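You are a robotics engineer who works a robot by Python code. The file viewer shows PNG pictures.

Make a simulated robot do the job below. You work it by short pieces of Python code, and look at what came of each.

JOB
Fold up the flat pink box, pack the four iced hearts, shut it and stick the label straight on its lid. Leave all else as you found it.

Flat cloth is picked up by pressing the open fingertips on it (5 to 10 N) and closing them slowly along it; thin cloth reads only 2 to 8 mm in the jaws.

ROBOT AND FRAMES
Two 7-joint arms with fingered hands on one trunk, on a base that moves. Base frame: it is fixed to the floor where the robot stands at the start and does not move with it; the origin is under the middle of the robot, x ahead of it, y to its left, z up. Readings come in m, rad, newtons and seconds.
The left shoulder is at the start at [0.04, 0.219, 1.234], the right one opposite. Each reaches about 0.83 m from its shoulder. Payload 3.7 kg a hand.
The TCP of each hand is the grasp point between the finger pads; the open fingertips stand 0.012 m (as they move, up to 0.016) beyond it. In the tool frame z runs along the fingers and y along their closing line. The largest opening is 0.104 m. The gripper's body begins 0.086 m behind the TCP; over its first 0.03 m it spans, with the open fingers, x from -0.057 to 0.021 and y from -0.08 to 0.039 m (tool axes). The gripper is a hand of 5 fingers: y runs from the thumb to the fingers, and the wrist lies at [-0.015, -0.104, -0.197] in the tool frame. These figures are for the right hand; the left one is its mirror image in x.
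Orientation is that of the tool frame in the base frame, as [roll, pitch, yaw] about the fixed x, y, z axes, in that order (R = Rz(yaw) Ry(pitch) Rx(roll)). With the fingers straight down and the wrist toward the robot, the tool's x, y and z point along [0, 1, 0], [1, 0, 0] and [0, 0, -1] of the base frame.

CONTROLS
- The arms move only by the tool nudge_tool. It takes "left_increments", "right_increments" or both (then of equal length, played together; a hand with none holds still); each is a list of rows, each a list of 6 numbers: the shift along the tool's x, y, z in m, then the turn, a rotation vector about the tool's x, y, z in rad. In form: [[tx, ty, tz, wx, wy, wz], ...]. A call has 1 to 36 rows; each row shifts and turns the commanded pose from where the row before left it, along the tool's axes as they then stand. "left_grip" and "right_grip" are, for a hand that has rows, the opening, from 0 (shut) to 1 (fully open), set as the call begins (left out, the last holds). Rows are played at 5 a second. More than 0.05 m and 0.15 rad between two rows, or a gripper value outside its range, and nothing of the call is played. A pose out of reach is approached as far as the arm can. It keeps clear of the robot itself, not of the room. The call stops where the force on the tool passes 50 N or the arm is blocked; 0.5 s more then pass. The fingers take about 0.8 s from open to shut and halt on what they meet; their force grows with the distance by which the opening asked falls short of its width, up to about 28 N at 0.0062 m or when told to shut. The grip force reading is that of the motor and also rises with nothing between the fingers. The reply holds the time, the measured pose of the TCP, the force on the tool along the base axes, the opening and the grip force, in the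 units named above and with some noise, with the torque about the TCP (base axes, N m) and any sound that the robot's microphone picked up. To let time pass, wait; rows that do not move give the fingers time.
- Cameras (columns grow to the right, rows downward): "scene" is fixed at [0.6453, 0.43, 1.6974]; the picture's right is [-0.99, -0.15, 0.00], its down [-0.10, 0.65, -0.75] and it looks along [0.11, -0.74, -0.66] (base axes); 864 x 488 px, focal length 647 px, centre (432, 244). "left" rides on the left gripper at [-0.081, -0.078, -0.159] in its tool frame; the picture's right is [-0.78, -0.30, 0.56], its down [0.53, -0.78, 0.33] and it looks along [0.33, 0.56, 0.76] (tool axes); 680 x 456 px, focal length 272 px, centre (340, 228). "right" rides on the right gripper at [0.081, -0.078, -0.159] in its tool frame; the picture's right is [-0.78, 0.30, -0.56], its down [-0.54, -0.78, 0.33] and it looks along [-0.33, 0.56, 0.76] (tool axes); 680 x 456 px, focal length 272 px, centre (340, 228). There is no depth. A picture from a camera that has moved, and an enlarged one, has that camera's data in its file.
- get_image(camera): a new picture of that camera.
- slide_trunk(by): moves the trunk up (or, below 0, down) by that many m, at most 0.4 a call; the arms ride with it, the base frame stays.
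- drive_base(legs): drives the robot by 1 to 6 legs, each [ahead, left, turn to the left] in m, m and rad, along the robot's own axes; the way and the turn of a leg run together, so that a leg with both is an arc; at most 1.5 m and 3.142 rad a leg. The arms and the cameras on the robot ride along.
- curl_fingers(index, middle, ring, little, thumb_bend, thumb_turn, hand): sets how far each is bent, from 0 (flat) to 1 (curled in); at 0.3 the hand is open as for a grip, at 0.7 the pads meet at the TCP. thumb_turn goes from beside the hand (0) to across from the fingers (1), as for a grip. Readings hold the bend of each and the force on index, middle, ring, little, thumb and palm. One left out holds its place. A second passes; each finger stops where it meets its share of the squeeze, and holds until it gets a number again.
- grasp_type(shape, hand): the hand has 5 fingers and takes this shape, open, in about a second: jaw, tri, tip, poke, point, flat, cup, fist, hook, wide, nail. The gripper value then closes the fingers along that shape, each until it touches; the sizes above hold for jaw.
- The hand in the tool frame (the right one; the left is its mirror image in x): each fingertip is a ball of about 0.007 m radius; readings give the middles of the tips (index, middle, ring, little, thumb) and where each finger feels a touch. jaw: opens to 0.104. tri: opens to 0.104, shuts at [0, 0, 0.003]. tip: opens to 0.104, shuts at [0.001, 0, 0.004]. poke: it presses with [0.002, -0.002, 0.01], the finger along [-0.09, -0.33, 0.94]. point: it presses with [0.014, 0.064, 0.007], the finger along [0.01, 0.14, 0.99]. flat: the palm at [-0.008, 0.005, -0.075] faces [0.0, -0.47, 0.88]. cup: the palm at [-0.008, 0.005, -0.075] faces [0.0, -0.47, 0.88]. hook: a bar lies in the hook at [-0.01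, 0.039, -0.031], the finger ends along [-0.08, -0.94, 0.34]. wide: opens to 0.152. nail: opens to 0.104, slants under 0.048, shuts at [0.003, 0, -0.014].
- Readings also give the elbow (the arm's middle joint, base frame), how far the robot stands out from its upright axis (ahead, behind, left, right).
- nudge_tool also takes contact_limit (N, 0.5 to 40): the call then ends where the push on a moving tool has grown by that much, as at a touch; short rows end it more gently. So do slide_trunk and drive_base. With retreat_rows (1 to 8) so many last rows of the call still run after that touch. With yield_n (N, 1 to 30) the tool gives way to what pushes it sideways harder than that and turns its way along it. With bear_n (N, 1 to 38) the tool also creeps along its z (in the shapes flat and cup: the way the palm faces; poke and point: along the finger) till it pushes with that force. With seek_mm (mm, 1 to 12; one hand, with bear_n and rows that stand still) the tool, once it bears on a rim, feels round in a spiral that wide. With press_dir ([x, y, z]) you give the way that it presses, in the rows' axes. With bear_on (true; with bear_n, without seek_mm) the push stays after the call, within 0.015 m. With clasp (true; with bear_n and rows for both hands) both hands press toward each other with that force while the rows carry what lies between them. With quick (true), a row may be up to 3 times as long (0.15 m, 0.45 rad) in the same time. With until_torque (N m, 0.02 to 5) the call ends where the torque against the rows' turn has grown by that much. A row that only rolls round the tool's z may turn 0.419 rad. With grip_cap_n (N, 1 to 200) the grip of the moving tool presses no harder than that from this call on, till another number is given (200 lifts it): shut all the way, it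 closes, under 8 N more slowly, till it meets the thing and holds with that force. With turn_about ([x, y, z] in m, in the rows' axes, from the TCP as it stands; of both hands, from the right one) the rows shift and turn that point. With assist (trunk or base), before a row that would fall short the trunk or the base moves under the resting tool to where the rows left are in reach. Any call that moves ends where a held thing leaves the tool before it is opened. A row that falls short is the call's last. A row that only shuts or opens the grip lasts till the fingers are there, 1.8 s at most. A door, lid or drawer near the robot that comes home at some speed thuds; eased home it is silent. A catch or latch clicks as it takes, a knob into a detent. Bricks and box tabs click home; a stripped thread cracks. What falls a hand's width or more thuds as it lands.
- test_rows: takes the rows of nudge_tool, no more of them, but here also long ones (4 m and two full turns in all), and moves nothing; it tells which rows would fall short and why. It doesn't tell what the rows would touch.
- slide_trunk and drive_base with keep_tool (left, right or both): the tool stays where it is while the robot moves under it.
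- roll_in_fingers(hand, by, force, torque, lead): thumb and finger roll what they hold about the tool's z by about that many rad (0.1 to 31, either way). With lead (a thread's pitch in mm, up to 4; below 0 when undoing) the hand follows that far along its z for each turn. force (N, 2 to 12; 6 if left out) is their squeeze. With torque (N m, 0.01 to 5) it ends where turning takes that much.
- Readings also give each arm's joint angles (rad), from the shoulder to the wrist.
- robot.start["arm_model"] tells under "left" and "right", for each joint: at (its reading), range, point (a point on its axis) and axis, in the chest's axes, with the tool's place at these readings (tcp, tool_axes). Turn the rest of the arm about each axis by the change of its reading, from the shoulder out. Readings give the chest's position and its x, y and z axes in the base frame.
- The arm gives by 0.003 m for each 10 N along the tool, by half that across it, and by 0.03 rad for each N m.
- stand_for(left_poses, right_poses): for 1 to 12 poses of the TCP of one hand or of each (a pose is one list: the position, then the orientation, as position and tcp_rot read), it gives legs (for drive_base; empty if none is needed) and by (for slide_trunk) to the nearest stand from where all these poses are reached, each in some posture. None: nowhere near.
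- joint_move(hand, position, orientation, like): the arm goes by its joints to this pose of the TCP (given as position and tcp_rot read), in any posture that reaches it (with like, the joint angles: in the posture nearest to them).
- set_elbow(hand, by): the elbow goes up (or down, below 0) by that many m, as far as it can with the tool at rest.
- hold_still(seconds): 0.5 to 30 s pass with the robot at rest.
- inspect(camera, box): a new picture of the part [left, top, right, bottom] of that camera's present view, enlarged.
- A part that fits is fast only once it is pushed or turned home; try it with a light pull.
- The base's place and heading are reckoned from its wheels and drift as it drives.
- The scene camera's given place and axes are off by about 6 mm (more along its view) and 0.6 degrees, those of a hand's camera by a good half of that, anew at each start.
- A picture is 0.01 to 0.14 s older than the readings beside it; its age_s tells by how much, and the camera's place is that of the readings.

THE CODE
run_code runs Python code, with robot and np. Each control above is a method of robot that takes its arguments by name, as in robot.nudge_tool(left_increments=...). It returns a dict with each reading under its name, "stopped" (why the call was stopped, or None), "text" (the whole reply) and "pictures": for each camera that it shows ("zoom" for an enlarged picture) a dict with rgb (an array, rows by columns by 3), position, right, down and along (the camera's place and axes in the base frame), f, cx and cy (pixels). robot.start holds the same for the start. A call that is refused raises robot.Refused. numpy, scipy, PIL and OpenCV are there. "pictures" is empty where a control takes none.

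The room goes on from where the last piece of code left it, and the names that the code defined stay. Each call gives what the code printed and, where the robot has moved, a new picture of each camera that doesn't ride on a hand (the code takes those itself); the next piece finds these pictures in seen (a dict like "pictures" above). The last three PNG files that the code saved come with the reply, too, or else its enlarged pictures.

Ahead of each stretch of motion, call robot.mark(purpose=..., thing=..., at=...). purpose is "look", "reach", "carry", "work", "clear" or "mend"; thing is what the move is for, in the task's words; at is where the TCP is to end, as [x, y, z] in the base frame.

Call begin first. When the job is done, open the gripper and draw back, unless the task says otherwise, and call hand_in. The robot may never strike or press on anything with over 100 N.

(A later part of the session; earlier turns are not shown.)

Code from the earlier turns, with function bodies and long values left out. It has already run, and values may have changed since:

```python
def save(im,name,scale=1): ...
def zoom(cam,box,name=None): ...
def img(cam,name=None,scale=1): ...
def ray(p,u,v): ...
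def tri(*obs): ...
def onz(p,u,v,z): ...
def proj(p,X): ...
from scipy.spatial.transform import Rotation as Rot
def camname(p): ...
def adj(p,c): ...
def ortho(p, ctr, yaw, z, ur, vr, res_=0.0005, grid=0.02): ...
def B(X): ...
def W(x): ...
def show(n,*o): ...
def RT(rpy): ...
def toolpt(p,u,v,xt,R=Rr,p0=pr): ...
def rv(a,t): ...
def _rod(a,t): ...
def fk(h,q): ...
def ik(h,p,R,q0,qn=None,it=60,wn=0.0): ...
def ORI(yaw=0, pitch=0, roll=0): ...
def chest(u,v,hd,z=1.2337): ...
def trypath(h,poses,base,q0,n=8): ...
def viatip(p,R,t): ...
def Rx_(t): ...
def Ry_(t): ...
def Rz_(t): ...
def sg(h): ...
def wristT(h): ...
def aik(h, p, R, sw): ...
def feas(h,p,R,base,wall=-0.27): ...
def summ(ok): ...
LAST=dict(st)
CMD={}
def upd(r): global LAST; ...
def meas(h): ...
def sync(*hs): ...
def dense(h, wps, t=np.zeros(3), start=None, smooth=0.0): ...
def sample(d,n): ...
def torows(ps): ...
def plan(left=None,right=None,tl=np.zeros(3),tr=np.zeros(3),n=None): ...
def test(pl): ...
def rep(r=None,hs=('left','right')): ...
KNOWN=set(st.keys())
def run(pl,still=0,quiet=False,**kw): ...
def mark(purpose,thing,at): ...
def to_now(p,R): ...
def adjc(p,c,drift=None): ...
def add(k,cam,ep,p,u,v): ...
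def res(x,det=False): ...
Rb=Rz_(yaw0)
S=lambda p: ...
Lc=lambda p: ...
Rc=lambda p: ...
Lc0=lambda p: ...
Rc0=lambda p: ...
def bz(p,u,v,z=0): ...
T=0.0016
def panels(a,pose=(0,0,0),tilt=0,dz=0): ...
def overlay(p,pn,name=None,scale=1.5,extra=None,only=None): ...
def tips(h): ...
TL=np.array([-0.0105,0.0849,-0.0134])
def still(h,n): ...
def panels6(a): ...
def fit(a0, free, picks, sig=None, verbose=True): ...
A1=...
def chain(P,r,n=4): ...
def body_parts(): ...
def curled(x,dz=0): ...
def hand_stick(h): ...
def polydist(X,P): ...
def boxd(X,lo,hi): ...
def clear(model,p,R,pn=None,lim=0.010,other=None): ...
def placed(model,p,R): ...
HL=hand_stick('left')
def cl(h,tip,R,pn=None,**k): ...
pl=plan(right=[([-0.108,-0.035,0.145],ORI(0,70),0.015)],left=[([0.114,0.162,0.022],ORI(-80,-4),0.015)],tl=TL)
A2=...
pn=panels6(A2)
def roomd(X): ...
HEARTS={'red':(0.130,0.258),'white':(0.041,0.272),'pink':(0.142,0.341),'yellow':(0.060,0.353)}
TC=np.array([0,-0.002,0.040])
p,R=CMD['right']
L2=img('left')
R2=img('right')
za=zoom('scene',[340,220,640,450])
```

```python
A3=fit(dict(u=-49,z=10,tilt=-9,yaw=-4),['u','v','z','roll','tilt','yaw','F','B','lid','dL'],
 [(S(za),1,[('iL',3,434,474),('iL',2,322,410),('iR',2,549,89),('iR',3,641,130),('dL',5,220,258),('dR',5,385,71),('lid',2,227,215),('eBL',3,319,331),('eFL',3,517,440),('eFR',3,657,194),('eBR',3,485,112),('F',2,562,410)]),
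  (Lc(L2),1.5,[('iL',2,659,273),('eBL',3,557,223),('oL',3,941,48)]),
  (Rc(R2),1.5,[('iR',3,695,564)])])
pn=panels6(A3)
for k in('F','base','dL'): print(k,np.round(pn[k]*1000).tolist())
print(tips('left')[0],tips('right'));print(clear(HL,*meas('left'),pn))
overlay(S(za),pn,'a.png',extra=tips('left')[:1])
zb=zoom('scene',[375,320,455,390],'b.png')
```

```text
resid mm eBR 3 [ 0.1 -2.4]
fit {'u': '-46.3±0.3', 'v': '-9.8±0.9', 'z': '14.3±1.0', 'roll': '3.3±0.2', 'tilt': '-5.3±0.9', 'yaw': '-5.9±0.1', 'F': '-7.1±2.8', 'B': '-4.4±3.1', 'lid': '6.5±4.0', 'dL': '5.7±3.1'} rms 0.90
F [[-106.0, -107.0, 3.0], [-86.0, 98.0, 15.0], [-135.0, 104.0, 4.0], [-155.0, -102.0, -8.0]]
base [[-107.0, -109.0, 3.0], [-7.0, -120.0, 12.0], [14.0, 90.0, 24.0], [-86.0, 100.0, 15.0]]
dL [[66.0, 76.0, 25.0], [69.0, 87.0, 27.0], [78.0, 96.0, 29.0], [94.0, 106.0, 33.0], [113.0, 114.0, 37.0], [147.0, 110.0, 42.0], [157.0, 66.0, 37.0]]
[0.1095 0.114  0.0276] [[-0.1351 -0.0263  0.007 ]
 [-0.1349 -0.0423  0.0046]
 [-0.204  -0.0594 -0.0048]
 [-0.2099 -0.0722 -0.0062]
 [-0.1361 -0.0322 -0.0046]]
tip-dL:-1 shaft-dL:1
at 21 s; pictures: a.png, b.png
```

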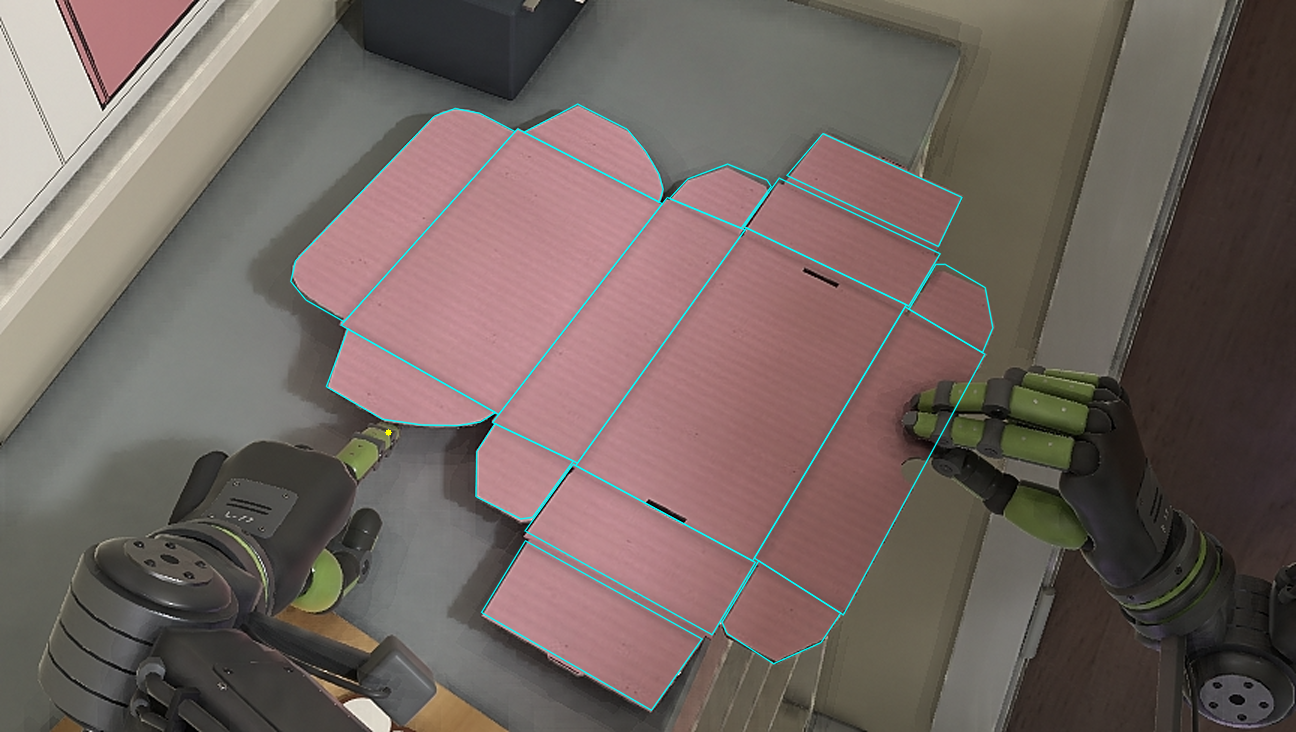

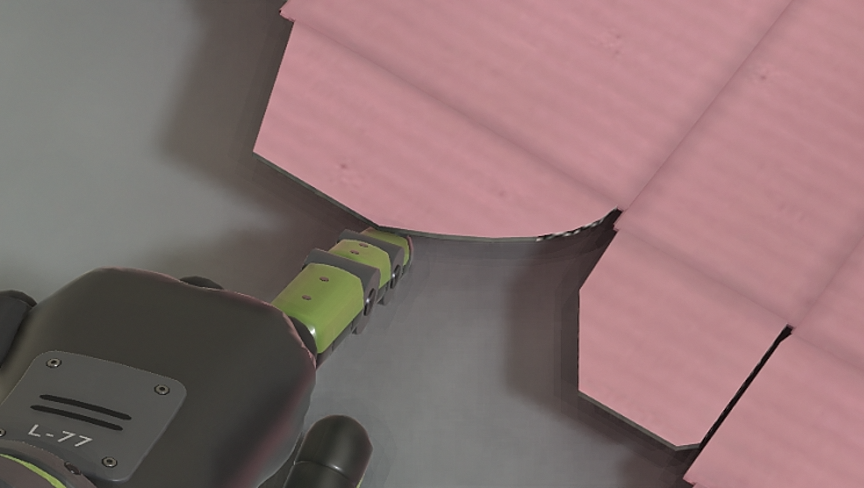

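```python
mark('work','front wall of the pink box',[-0.09,-0.035,0.04])
pl=plan(right=[([-0.099,-0.035,0.003],ORI(0,80),0.015),([-0.100,-0.035,0.002],ORI(0,45),0.015)],tr=TC,left=[([0.111,0.104,0.028],ORI(-82,17),0.004),([0.111,0.104,0.028],ORI(-82,17.1),0.004)],tl=TL)
# left finger goes first, in the first third of the rows
n=len(pl['right'])-1;pl['left']=sample(dense('left',[([0.111,0.103,0.028],ORI(-82,17),0.004)],TL),3);pl['left']+=[pl['left'][-1]]*(n-3)
print(cl('left',[0.111,0.103,0.028],ORI(-82,17),lim=0.015))
r=test(pl)
if 'short' not in r['text']:
    r=run(pl)
    L2=img('left');R2=img('right');za=zoom('scene',[340,220,640,450])
    save(za['rgb'],'a.png');save(L2['rgb'],'b.png',1.5);save(R2['rgb'],'c.png',1.5)
```

```text
thumb-table:6 thumb-board:7 fist-board:13
rows 10 TEST: every row is in reach
left fingertips at the last pose, as now bent (base frame): [[0.778, -0.245, 0.85], [0.813, -0.147, 0.865], [0.828, -0.146, 0.869], [0.84, -0.147, 0.874], [0.778, -0.188, 0.847]]
right fingertips at the last pose, as now bent (base frame): [[0.515, -0.3, 0.852], [0.509, -0.315, 0.851], [0.453, -0.317, 0.897], [0.446, -0.327, 0.9], [0.504, -0.303, 0.845]]
extra {'right_touch': [[0.0098, -0.0013, 0.0052], [-0.0047, -0.0007, 0.0104], None, None, [0.0016, -0.0074, -0.002]], "left joints allow a turn about the tool's z of": [0.175, -0.524], "right joints allow a turn about the tool's z of": [0.175, -5.061]}
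left tcp [ 0.111   0.1823 -0.0092] err [0.4 1.3 0.4] 0.004 F [-0.6 -0.1 -0.2] w 0.0419 ff [0.0, 0.0, 0.1, 0.1, 0.0, 0.0]
    q [0.915, 0.298, -0.867, 0.641, 1.819, -1.031, -1.485] elbow [-0.165  0.425  0.235]
right tcp [-0.1276 -0.034   0.0316] err [-0.8  1.  -0.1] 0.010 F [ 0.3 -0.1  0.1] w 0.0 ff [6.0, 10.0, 0.1, 0.0, 15.0, 0.0]
    q [-0.539, 0.017, -0.099, 2.059, 0.457, -0.091, -0.503] elbow [-0.633 -0.038  0.129]
at 24 s; pictures: scene, a.png, b.png, c.png
```

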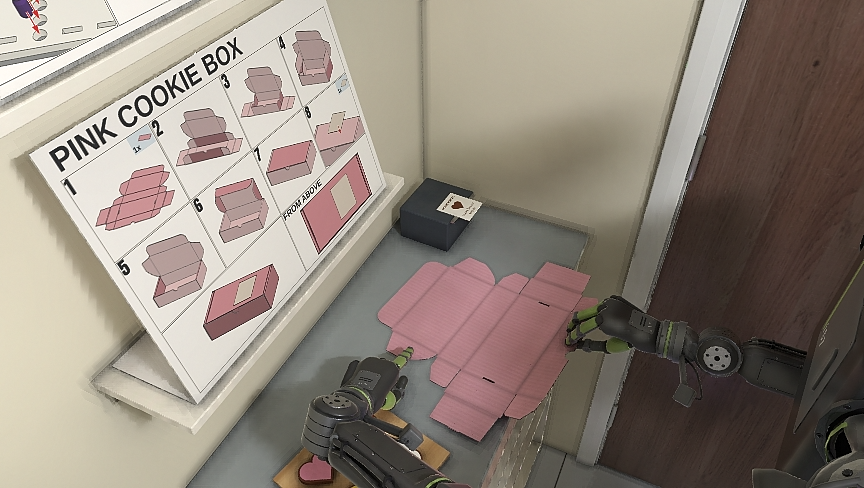

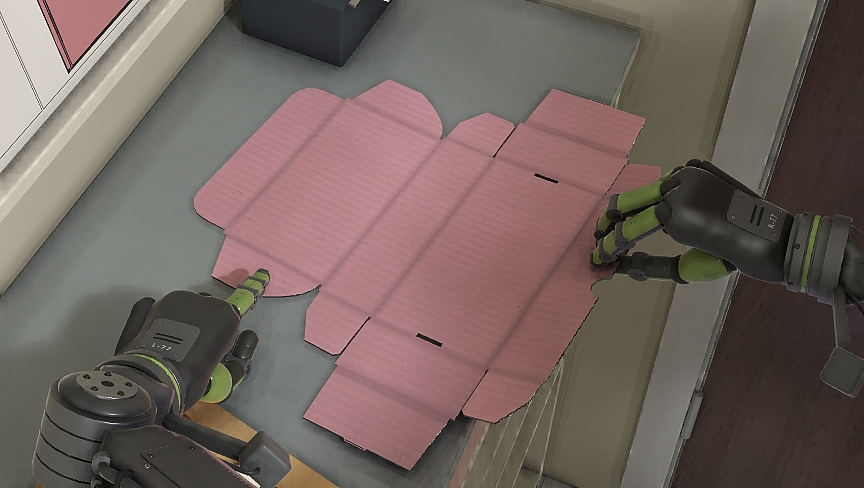

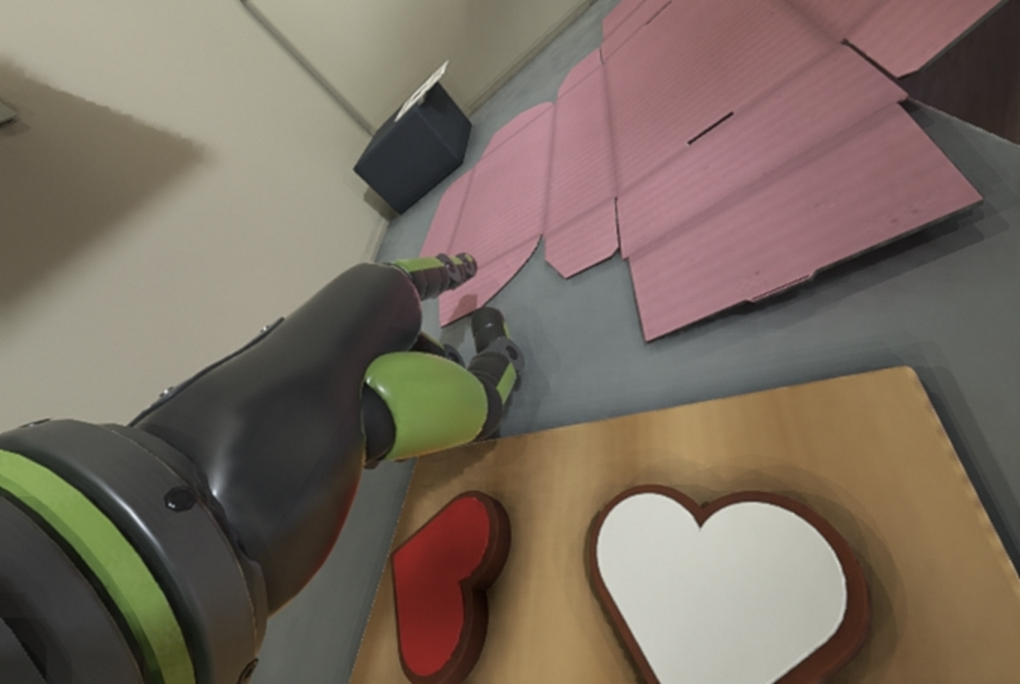

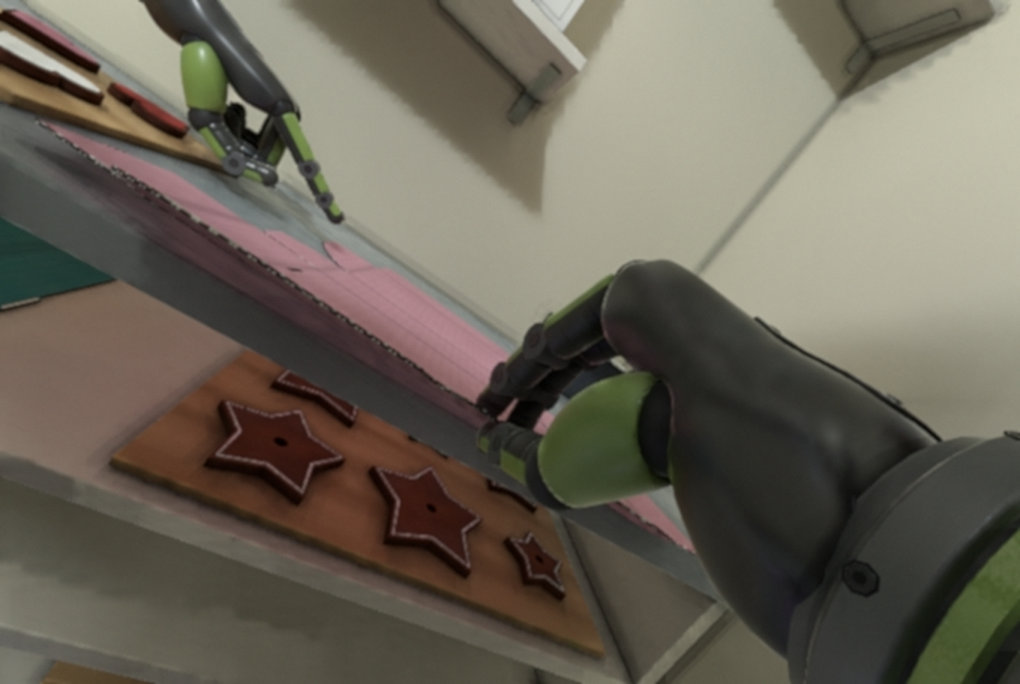

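```python
A4=fit(dict(u=-45,z=3,tilt=2,yaw=-4,F=25),['u','v','z','roll','tilt','yaw','F','B','lid'],
 [(S(za),1,[('iL',3,411,470),('iL',2,303,416),('iR',2,552,89),('iR',3,646,119),('dL',5,212,275),('dR',5,388,79),('lid',2,223,232),('eBL',3,305,339),('eFL',3,494,422),('eFR',3,659,166),('eBR',3,486,113)]),
  (Lc(L2),1.5,[('iL',2,646,341),('iL',3,982,199),('eBL',3,564,278),('oL',3,908,97),('dL',5,441,325)]),
  (Rc(R2),1.5,[('eFL',3,38,122)])])
pn=panels6(A4)
for k in('F','base','dL'): print(k,np.round(pn[k]*1000).tolist())
print(tips('right'));print(LAST['right_moment'])
overlay(S(za),pn,'a.png');overlay(Rc(R2),pn,'b.png')
zb=zoom('right',[270,210,400,320],'c.png')
```

```text
resid mm eBL 3 [ 2.1 -0.3]
  resid mm eFL 3 [31.7 19.5]
fit {'u': '-37.9±0.3', 'v': '-12.7±0.8', 'z': '7.3±1.1', 'roll': '-0.4±0.2', 'tilt': '6.0±0.8', 'yaw': '-8.6±0.1', 'F': '16.5±2.8', 'B': '3.9±2.9', 'lid': '2.6±3.4'} rms 5.73
F [[-103.0, -108.0, 13.0], [-72.0, 97.0, 11.0], [-118.0, 104.0, 31.0], [-149.0, -100.0, 32.0]]
base [[-103.0, -110.0, 13.0], [-4.0, -125.0, 2.0], [27.0, 84.0, 1.0], [-72.0, 99.0, 11.0]]
dL [[78.0, 68.0, -1.0], [83.0, 78.0, -1.0], [92.0, 87.0, -1.0], [109.0, 97.0, -1.0], [128.0, 104.0, -1.0], [163.0, 99.0, -1.0], [170.0, 54.0, -0.0]]
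[[-0.123  -0.0251  0.0312]
 [-0.1217 -0.0422  0.0309]
 [-0.1775 -0.0579  0.0752]
 [-0.1825 -0.0706  0.0787]
 [-0.1334 -0.0321  0.0227]]
[-0.11, -0.17, -0.01]
at 24 s; pictures: a.png, b.png, c.png
```

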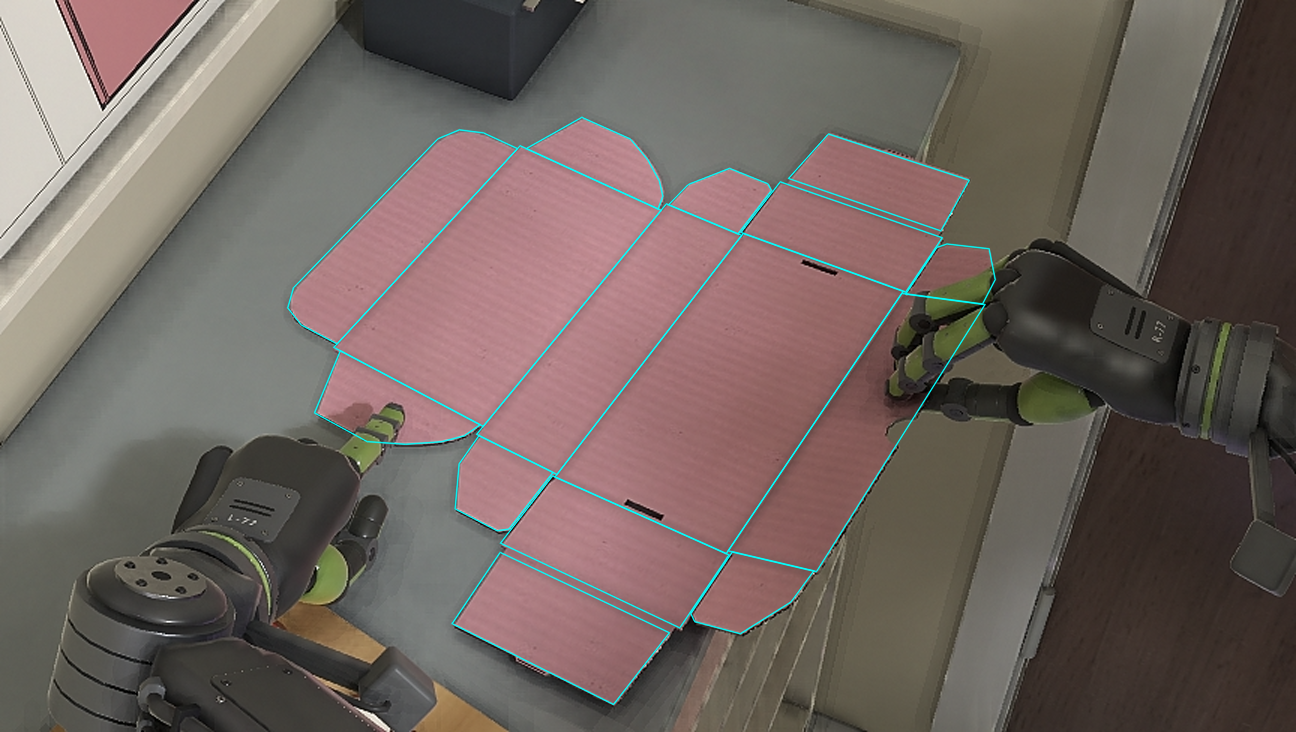

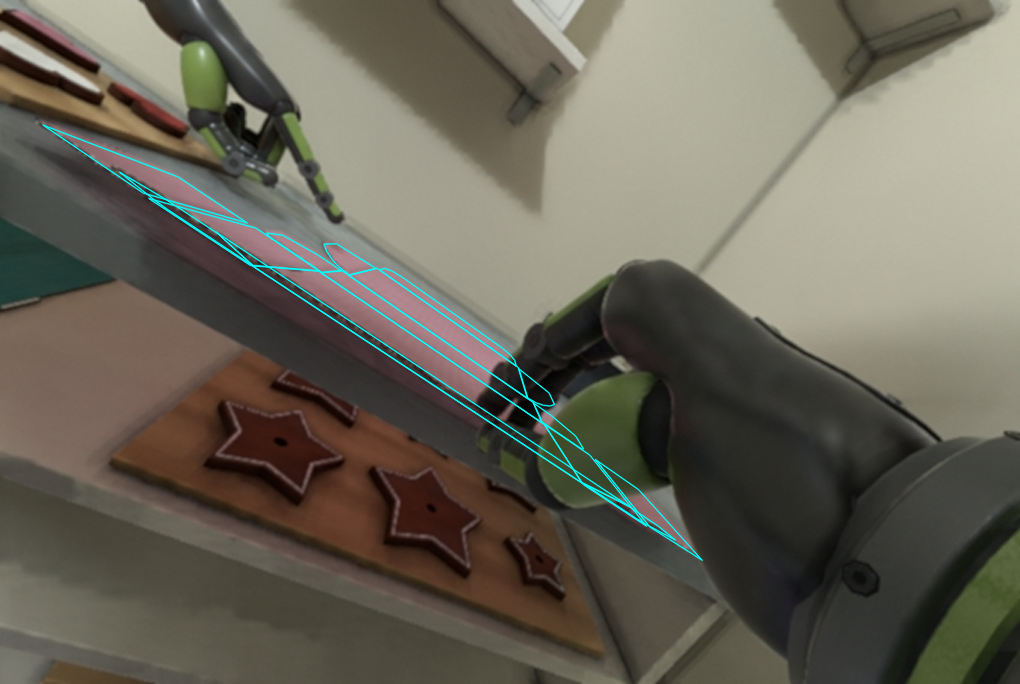

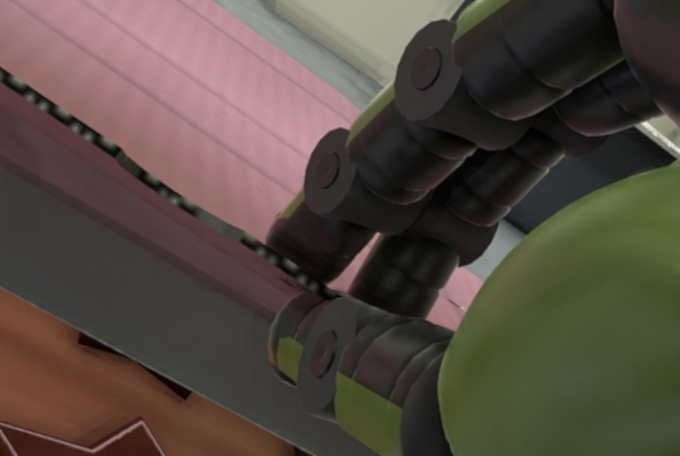

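```python
A4=fit(A4,['u','v','z','roll','tilt','yaw','F','B','lid'],
 [(S(za),1,[('iL',3,411,470),('iL',2,303,416),('iR',2,552,89),('iR',3,646,119),('dL',5,212,275),('dR',5,388,79),('lid',2,223,232),('eBL',3,305,339),('eFL',3,494,422),('eFR',3,659,166),('eBR',3,486,113)]),
  (Lc(L2),1.5,[('iL',2,646,341),('iL',3,982,199),('eBL',3,564,278),('oL',3,908,97),('dL',5,441,325)]),
  (Rc(R2),1.5,[('iL',3,38,122)])])
pn=panels6(A4)
ya=np.radians(A4['yaw']);eu=np.array([np.cos(ya),np.sin(ya),0]);evv=np.array([-np.sin(ya),np.cos(ya),0])
cB=(pn['base'][1]+pn['base'][2])/2;cB[2]=-T/2;print('back crease',cB)
TP=np.array([0,-0.003,0.002])   # pinch point in the right tool
pP=CMD['right'][0]+CMD['right'][1]@TP;rel=pP-cB;print('pinch rel',rel@eu,rel@evv,rel[2],np.hypot(rel@eu,rel[2]),np.degrees(np.arctan2(rel[2],-rel@eu)))
def hand_pinch(h):
    d=body_parts()
    d['fingers']=np.vstack([chain([(0.010,0.028,-0.076),(0.009,0.025,-0.033),(0.008,0.014,-0.010),(0.007,0.005,0.004)],[0.011,0.0095,0.0085,0.007]),chain([(-0.011,0.033,-0.080),(-0.009,0.037,-0.035),(-0.008,0.019,-0.011),(-0.007,0.005,0.004)],[0.011,0.0095,0.0085,0.007])])
    d['thumb']=chain([(0,-0.033,-0.080),(0,-0.022,-0.042),(0,-0.015,-0.018),(0,-0.008,0.003)],[0.018,0.012,0.0095,0.0075])
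    d['fist']=np.vstack([curled(-0.028,-0.003),curled(-0.044,-0.010)])
    if h=='left':
        for k in d: d[k]=d[k]*[-1,1,1,1]
    return d
HRp=hand_pinch('right')
Lp=cB+eu*0.017+evv*0.045;Lp[2]=0.007;RL=ORI(-88,-17)
Rnow=CMD['right'][1].copy();rad=np.hypot(rel@eu,rel[2]);vv=rel@evv
def arcR(a,hand):  # a: angle of pinch about the back crease, hand: hand turn from now
    return cB+evv*vv-eu*(rad-0.0005)*np.cos(np.radians(a))+[0,0,(rad-0.0005)*np.sin(np.radians(a))],rv(evv,np.radians(hand))@Rnow
wR=[(*arcR(a,hd),0.014) for a,hd in [(22,0),(32,2),(42,7),(52,16),(62,25),(72,34)]]
def tiltstate(th):
    a=dict(A4);a.update(tilt=th,B=th,lid=0,F=8,roll=0);c=cB-eu*0.0505*np.cos(np.radians(th));a.update(u=c[0]*1000,v=c[1]*1000,z=50.5*np.sin(np.radians(th)));return a
pn2=panels6(tiltstate(70))
print(cl('left',Lp,RL,pn2,lim=0.02,other=placed(HRp,wR[-1][0]-wR[-1][1]@TP,wR[-1][1])))
print(cl('left',Lp,RL,pn,lim=0.02))
plL=plan(left=[(Lp+[0.02,0.02,0.03],ORI(-86,-8)),(Lp+[0,0,0.008],RL,0.02)],tl=TL);r=test(plL)
plR=plan(right=wR,tr=TP);r=test(plR)
```

```text
resid mm eBL 3 [ 2.2 -0.3]
  resid mm iL 3 [2.3 1.9]
fit {'u': '-37.9±0.3', 'v': '-13.0±0.8', 'z': '7.0±1.0', 'roll': '-0.3±0.2', 'tilt': '5.9±0.9', 'yaw': '-8.5±0.1', 'F': '17.2±2.8', 'B': '3.7±3.0', 'lid': '2.8±3.5'} rms 0.82
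back crease [ 0.0117 -0.0204 -0.0008]
pinch rel -0.13560400030388656 -0.03509899611826632 0.02896295090390225 0.13866253071207923 12.056354272939727
tip-B:-0 thumb-oL:0 tip-table:2 thumb-base:2 shaft-B:10 tip-base:11 shaft-table:12 shaft-base:14
tip-B:-1 tip-table:2 shaft-B:10 tip-base:10 shaft-table:12 shaft-base:16
rows 6 TEST: every row is in reach
left fingertips at the last pose, as now bent (base frame): [[0.682, -0.301, 0.837], [0.72, -0.232, 0.906], [0.735, -0.236, 0.911], [0.746, -0.24, 0.916], [0.686, -0.253, 0.866]]
rows 11 TEST: every row is in reach
right fingertips at the last pose, as now bent (base frame): [[0.6, -0.34, 0.952], [0.595, -0.356, 0.95], [0.568, -0.371, 1.016], [0.562, -0.382, 1.02], [0.585, -0.343, 0.951]]
at 24 s; pictures: scene
```

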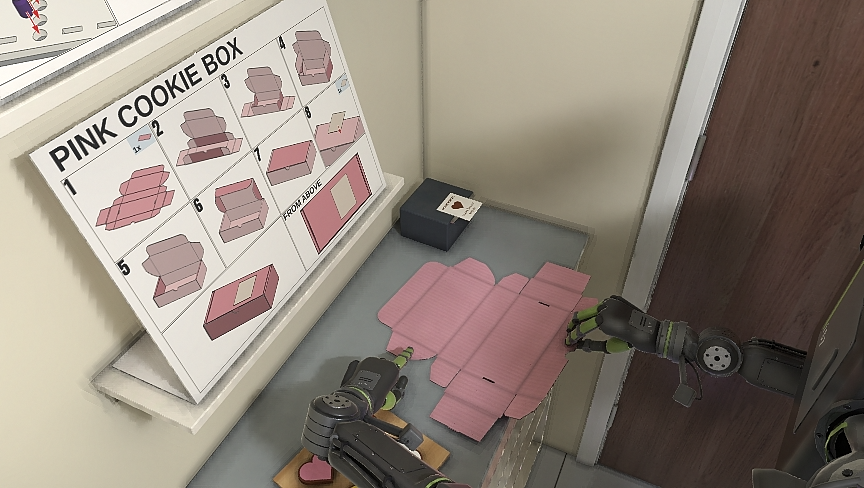

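```python
Lp=cB+eu*0.019+evv*0.05;Lp[2]=0.007
for RL in [ORI(-88,-17,8),ORI(-88,-17,-8),ORI(-95,-17,0),ORI(-92,-17,-8)]:
    print(cl('left',Lp,RL,pn2,lim=0.02,other=placed(HRp,wR[-1][0]-wR[-1][1]@TP,wR[-1][1])), summ(feas('left',Lp-RL@TL,RL,(-0.497,0.17,-8.6))))
```

```text
thumb-oL:-2 tip-B:-0 thumb-base:1 tip-table:2 shaft-B:10 thumb-eFL:12 shaft-table:12 tip-base:13 shaft-base:14 thumb-iL:17 palm-eFL:17 palm-base:18 palm-F:19 [  -5, 125] 0.65 [  15, 125] 0.53 
tip-B:-0 tip-table:2 thumb-oL:6 thumb-base:9 shaft-B:10 shaft-table:12 tip-base:13 shaft-base:17 [ -15, 125] 0.46 [   5, 125] 0.46 
tip-B:-0 tip-table:2 thumb-oL:10 shaft-B:10 thumb-base:12 shaft-table:12 tip-base:13 shaft-base:16 [ -10, 125] 0.51 [  10, 125] 0.51 
tip-B:-0 tip-table:2 shaft-B:10 thumb-oL:11 shaft-table:12 thumb-base:13 tip-base:13 shaft-base:17 [ -20, 125] 0.38 [   5, 125] 0.38
at 24 s; pictures: none, as the robot has not moved
```

```python
RL=ORI(-96,-17,0)
plL=plan(left=[(Lp+[0.03,0.03,0.03],ORI(-90,-5)),(Lp+[0,0,0.008],RL,0.02)],tl=TL);r=test(plL)
assert 'short' not in r['text']
mark('mend','back wall of the pink box (pin it down)',Lp-RL@TL)
r=run(plL)
r=run(plan(left=[(Lp+[0,0,-0.008],RL,0.003)],tl=TL),contact_limit=7)
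print(r['text']);print(tips('left')[0])
```

```text
rows 6 TEST: every row is in reach
left fingertips at the last pose, as now bent (base frame): [[0.685, -0.297, 0.837], [0.733, -0.235, 0.906], [0.747, -0.24, 0.911], [0.758, -0.246, 0.916], [0.696, -0.25, 0.866]]
extra {'right_touch': [[0.0097, -0.0006, 0.0052], [-0.0064, -0.0006, 0.0086], None, None, [0.001, -0.0075, -0.0017]], "left joints allow a turn about the tool's z of": [0.175, -2.443]}
left tcp [0.0574 0.1085 0.0274] err [ 0.1 -1.2  0.4] 0.004 F [ 1.3 -0.4  0. ] w 0.0419 ff [0.0, 0.1, 0.1, 0.0, 0.0, 0.0]
    q [1.154, 0.098, -1.272, 0.813, 1.375, -1.241, -0.916] elbow [-0.131  0.348  0.29 ]
extra {'left_touch': [[-0.0089, 0.0918, -0.0119], None, None, None, None], 'right_touch': [[0.0103, -0.0007, 0.0054], [-0.0052, -0.0003, 0.0086], None, None, [-0.0002, -0.0057, -0.0023]], "left joints allow a turn about the tool's z of": [0.175, -2.443], 'stopped in row 6 (left hand)': "the force on the tool changed by as much as was asked; the commanded pose now lies on the row's line, as far along as the tool got"}
STOPPED: stopped in row 6 (left hand): the force on the tool changed by as much as was asked; the commanded pose now lies on the row's line, as far along as the tool got
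left tcp [0.0585 0.1094 0.0165] err [0. 0. 0.] 0.000 F [-0.8  0.5  1.3] w 0.0459 ff [0.6, 0.0, 0.0, 0.0, 0.0, 0.0]
    q [1.136, 0.087, -1.267, 0.782, 1.37, -1.218, -0.942] elbow [-0.138  0.35   0.283]
time_s: 27.8
left_position: [0.7277, -0.2231, 0.8382]
left_tcp_rot: [-2.852, 0.001, -0.402]
left_contact_force: [-0.6, 0.7, 1.3]
left_moment: [-0.06, 0.03, 0.01]
left_gripper_width: 0.0459
left_grasp_force: 0.3
left_shape: fingers
left_bend: [0.04, 1.0, 1.0, 1.0, 0.98, 0.87]
left_finger forces: [0.6, 0.0, 0.0, 0.0, 0.0, 0.0]
left_fingertips: [[-0.0091, 0.0911, -0.0175], [0.0104, -0.0065, -0.0571], [0.0247, -0.0101, -0.0622], [0.0374, -0.01, -0.0676], [-0.018, 0.0308, -0.0268]]
left_touch: [[-0.0089, 0.0918, -0.0119], -, -, -, -]
left_joint angles: [1.136, 0.087, -1.267, 0.782, 1.37, -1.218, -0.942]
left_elbow: [0.6093, 0.064, 1.1045]
right_position: [0.5081, -0.3087, 0.8522]
right_tcp_rot: [2.345, 0.004, 1.272]
right_contact_force: [0.5, -0.8, 0.3]
right_moment: [-0.06, -0.15, -0.02]
right_gripper_width: 0.0007
right_grasp_force: 15.8
right_shape: tri
right_bend: [0.71, 0.71, 1.0, 1.0, 0.66, 1.0]
right_finger forces: [8.0, 7.7, 0.0, 0.0, 15.1, 0.0]
right_fingertips: [[0.009, 0.003, 0.0035], [-0.009, 0.003, 0.0045], [-0.0243, -0.0039, -0.066], [-0.0371, -0.0049, -0.0719], [0.0007, -0.0106, 0.0024]]
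right_touch: [[0.0103, -0.0007, 0.0054], [-0.0052, -0.0003, 0.0086], -, -, [-0.0002, -0.0057, -0.0023]]
right_joint angles: [-0.538, 0.017, -0.099, 2.058, 0.457, -0.087, -0.503]
right_elbow: [0.0242, -0.1628, 0.9495]
left joints allow a turn about the tool's z of: [0.175, -2.443]
trunk travel left (down, up): [-0.471, 0.0]
robot x, y, heading: [0.2137, -0.0047, -0.445]
stands out: [0.623, 0.288, 0.303, 0.276]
chest position: [0.2169, -0.007, 1.2323]
chest axes: [[0.905, -0.4253, -0.0016], [0.4253, 0.905, 0.0005], [0.0012, -0.0012, 1.0]]
stopped in row 6 (left hand): the force on the tool changed by as much as was asked; the commanded pose now lies on the row's line, as far along as the tool got
[0.0396 0.0186 0.0072]
at 28 s; pictures: scene
```

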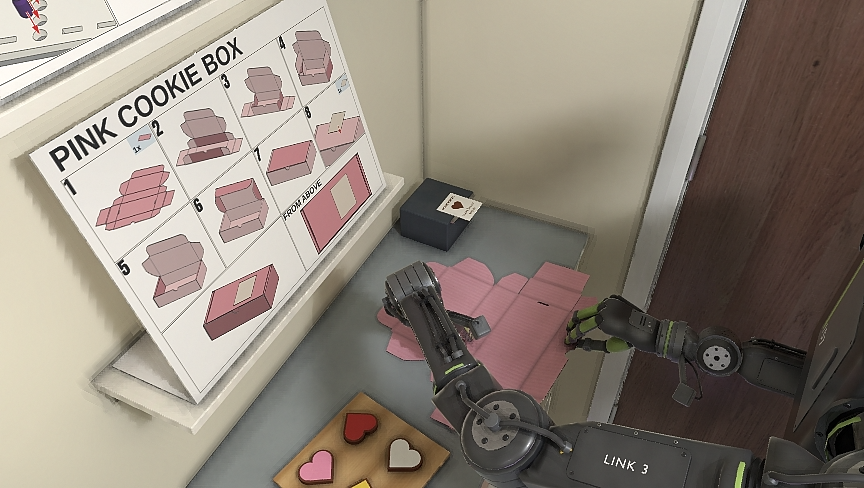

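```python
def bear(h,N,d=(0,0,-1),n=6,**kw):
    R=meas(h)[1];pd=[float(x) for x in R.T@np.array(d,float)]
    r=upd(robot.nudge_tool(**{h+'_increments':[[0.]*6]*n},bear_n=N,press_dir=pd,bear_on=True,**kw))
    ex={k:v for k,v in r.items() if k not in KNOWN and 'allow' not in k};print(ex)
    sync(h);rep(r,(h,));print(LAST[h+'_bend'],LAST[h+'_fingertips'][0],tips(h)[:3]);return r
r=bear('left',9)
R2=img('right','a.png',1.5)
```

```text
{'left_mean force': [1.25, 1.22, 6.52], 'left_still pressing with': 9, 'left_touch': [[-0.0121, 0.0912, -0.013], None, None, None, None], 'right_mean force': [0.1, -0.82, 0.3], 'right_touch': [[0.0096, -0.0013, 0.0046], [-0.0058, -0.0006, 0.0082], None, None, [0.0011, -0.0064, -0.0012]]}
left tcp [0.0586 0.109  0.0111] err [0. 0. 0.] 0.000 F [0.2 1.2 8. ] w 0.0459 ff [8.2, 0.0, 0.0, 0.1, 0.0, 0.0]
    q [1.126, 0.087, -1.253, 0.768, 1.377, -1.204, -0.962] elbow [-0.137  0.345  0.284]
[0.05, 1.0, 1.0, 1.0, 0.98, 0.87] [-0.0133, 0.0906, -0.0166] [[0.036  0.0191 0.0026]
 [0.0679 0.0988 0.0678]
 [0.0824 0.0994 0.0737]]
at 30 s; pictures: scene, a.png
```

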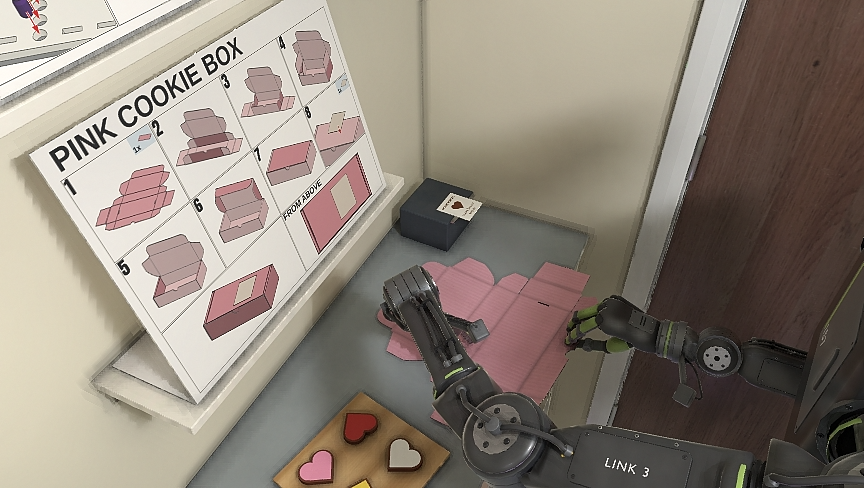

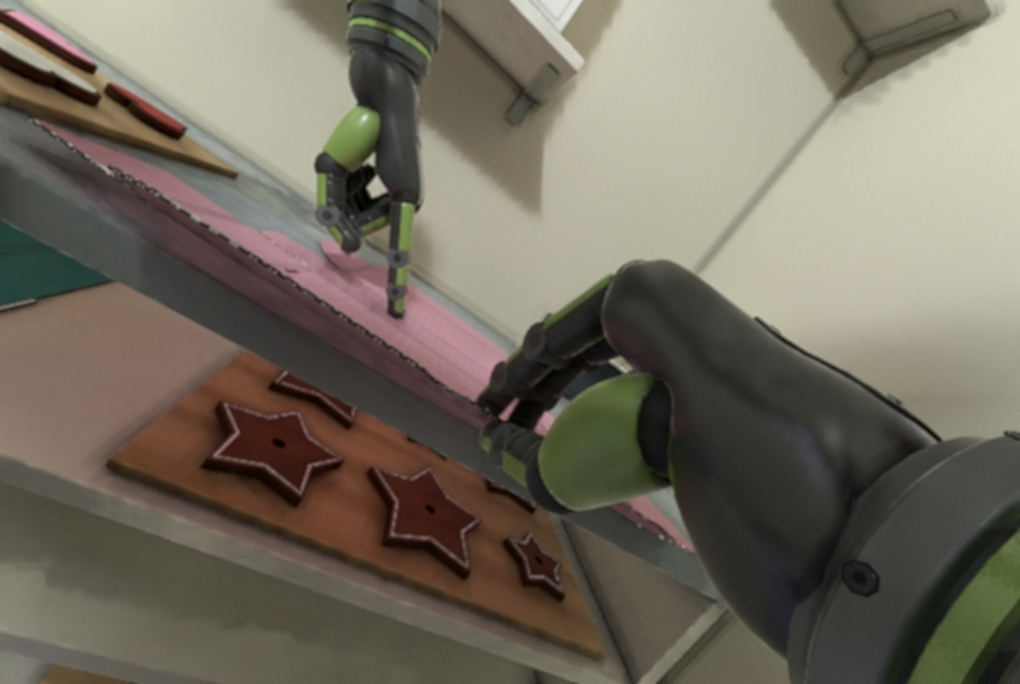

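```python
def rep(r=None,hs=('left','right')):
    if r is not None and r.get('stopped'): print('STOPPED:',r['stopped'])
    for h in hs:
        p,R=meas(h);e=np.linalg.norm(Rot.from_matrix(CMD[h][1].T@R).as_rotvec())
        print(h,'tcp',p,'err',np.round((p-CMD[h][0])*1000,1),'%.3f'%e,'F',np.round(Rb.T@np.array(LAST[h+'_contact_force']),1),'M',np.round(Rb.T@np.array(LAST[h+'_moment']),2),'w',LAST[h+'_gripper_width'],'ff',LAST[h+'_finger forces'])
        print('    q',LAST[h+'_joint angles'],'elbow',np.round(B(LAST[h+'_elbow']),3),'index',np.round(tips(h)[0]*1000,1),LAST[h+'_fingertips'][0])
KNOWN|={"left joints allow a turn about the tool's z of","right joints allow a turn about the tool's z of"}
mark('work','back crease of the pink box',wR[-1][0])
r=run(plan(right=wR[:3],tr=TP));rep(hs=('left',))
za=zoom('scene',[340,220,640,450],'a.png');R2=img('right','b.png',1.5);L2=img('left','c.png',1.5)
```

```text
extra {'left_still pressing with': 9, 'left_touch': [[-0.0124, 0.0921, -0.0129], None, None, None, None], 'right_touch': [[0.0081, -0.0007, 0.0036], [-0.0094, -0.0026, 0.0045], None, None, [-0.0001, -0.0037, 0.0013]]}
right tcp [-0.0944 -0.0397  0.0946] err [-0.6  0.2 -0.5] 0.008 F [-0.4 -0.5 -0.7] M [ 0.01 -0.04 -0.04] w 0.0006 ff [7.5, 4.3, 0.0, 0.0, 12.8, 0.0]
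    q [-0.377, -0.122, -0.026, 2.267, 0.223, -0.606, -0.333] elbow [-0.583  0.002  0.114] index [-89.4 -31.3  92.8] [0.0084, 0.0027, 0.0046]
left tcp [0.059  0.1088 0.0106] err [ 0.5 -0.2 -0.5] 0.005 F [1.  2.2 8. ] M [-0.79  0.18  0.05] w 0.0456 ff [8.6, 0.1, 0.1, 0.0, 0.0, 0.0]
    q [1.126, 0.086, -1.251, 0.764, 1.379, -1.204, -0.965] elbow [-0.138  0.35   0.282] index [38.4 19.   4.1] [-0.0114, 0.0899, -0.018]
at 31 s; pictures: scene, a.png, b.png, c.png
```

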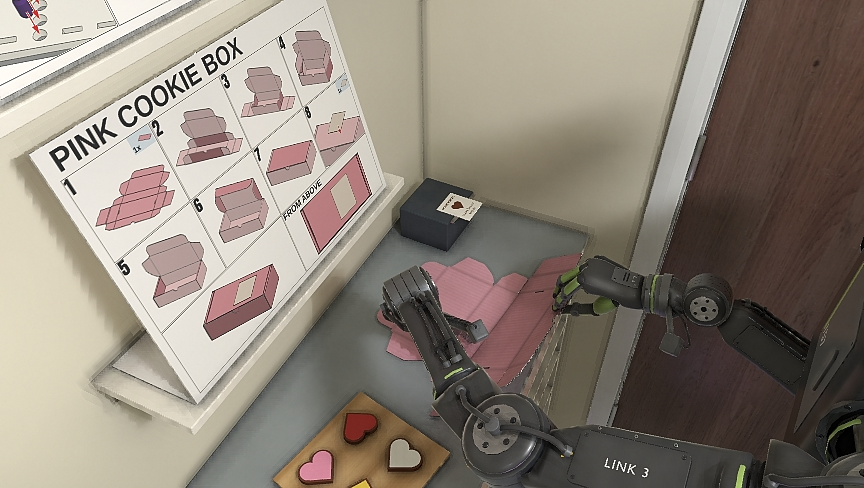

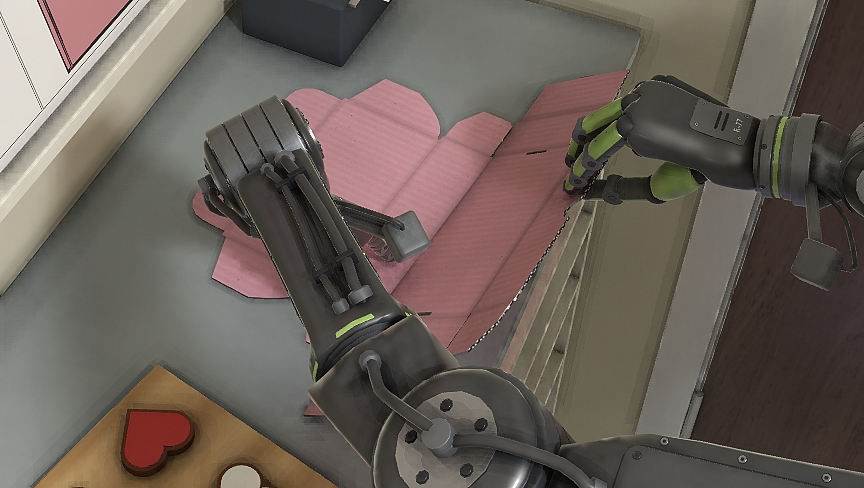

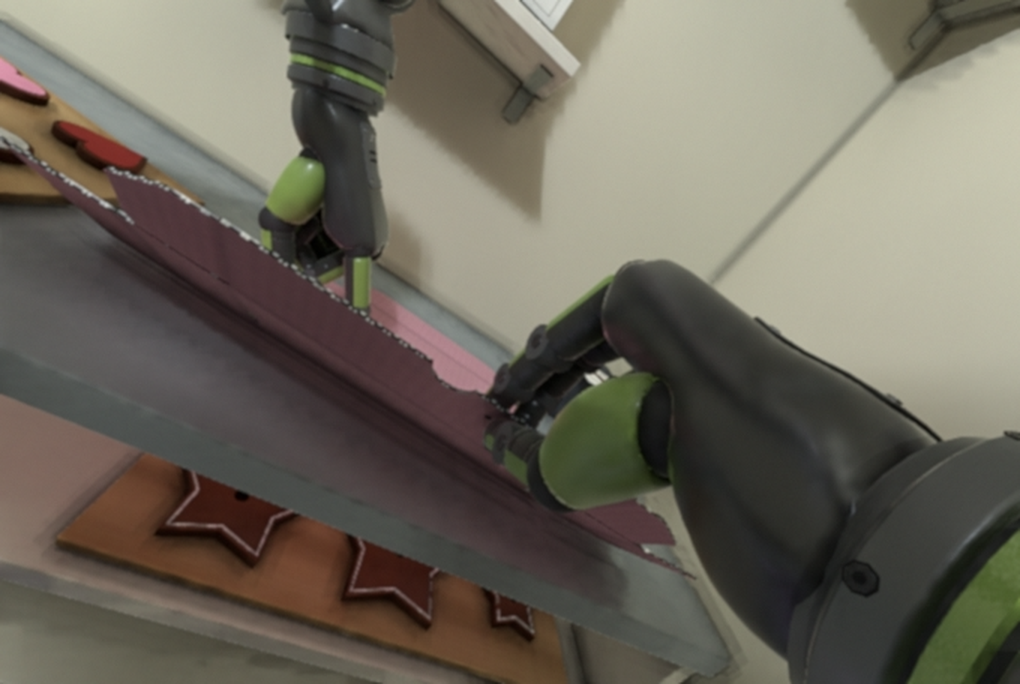

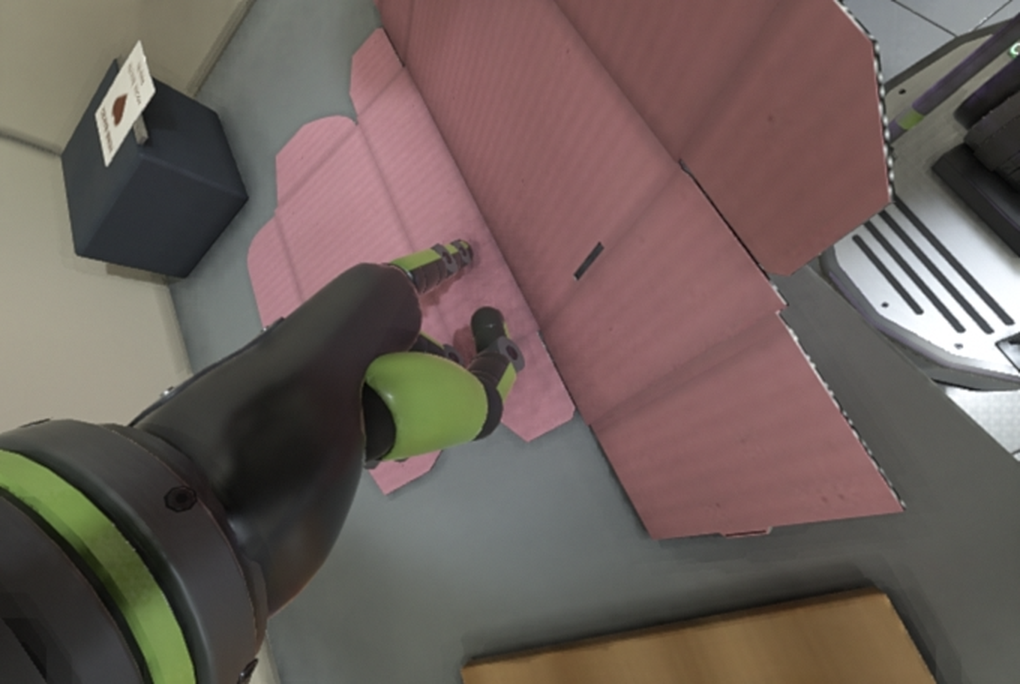

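```python
wR2=[(*arcR(a,hd),0.014) for a,hd in [(53,17),(64,27),(76,38)]]
pl=plan(right=wR2,tr=TP);r=test(pl);assert 'short' not in r['text']
r=run(pl,still=3);rep(hs=('left',))
za=zoom('scene',[340,220,640,450],'a.png');R2=img('right','b.png',1.5);L2=img('left','c.png',1.5)
```

```text
rows 7 TEST: every row is in reach
right fingertips at the last pose, as now bent (base frame): [[0.608, -0.346, 0.955], [0.601, -0.361, 0.953], [0.58, -0.377, 1.02], [0.574, -0.388, 1.024], [0.595, -0.349, 0.956]]
extra {'left_mean force': [0.79, 1.34, 9.03], 'left_still pressing with': 9, 'left_touch': [[-0.0124, 0.0917, -0.0139], None, None, None, None], 'right_mean force': [-0.52, 1.5, 2.53], 'right_touch': [[0.0082, -0.0013, 0.0044], [-0.0094, -0.0027, 0.0035], None, None, [-0.0005, -0.0041, 0.0011]]}
right tcp [-0.0253 -0.0506  0.1355] err [-1.5 -0.2 -0.1] 0.013 F [-2.   2.7  2.3] M [ 0.02  0.01 -0.05] w 0.0005 ff [7.6, 4.5, 0.0, 0.0, 13.3, 0.0]
    q [0.335, 0.161, -0.199, 2.079, 0.188, -1.58, 0.232] elbow [-0.377 -0.118  0.124] index [-21.7 -42.  132. ] [0.0084, 0.0027, 0.0046]
left tcp [0.0589 0.1087 0.0106] err [ 0.3 -0.3 -0.5] 0.003 F [1.1 1.7 9.6] M [-0.76  0.16  0.07] w 0.0458 ff [8.7, 0.0, 0.1, 0.1, 0.0, 0.0]
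    q [1.124, 0.089, -1.253, 0.773, 1.377, -1.204, -0.958] elbow [-0.137  0.348  0.28 ] index [37.2 17.9  3.7] [-0.0124, 0.091, -0.0181]
at 33 s; pictures: scene, a.png, b.png, c.png
```

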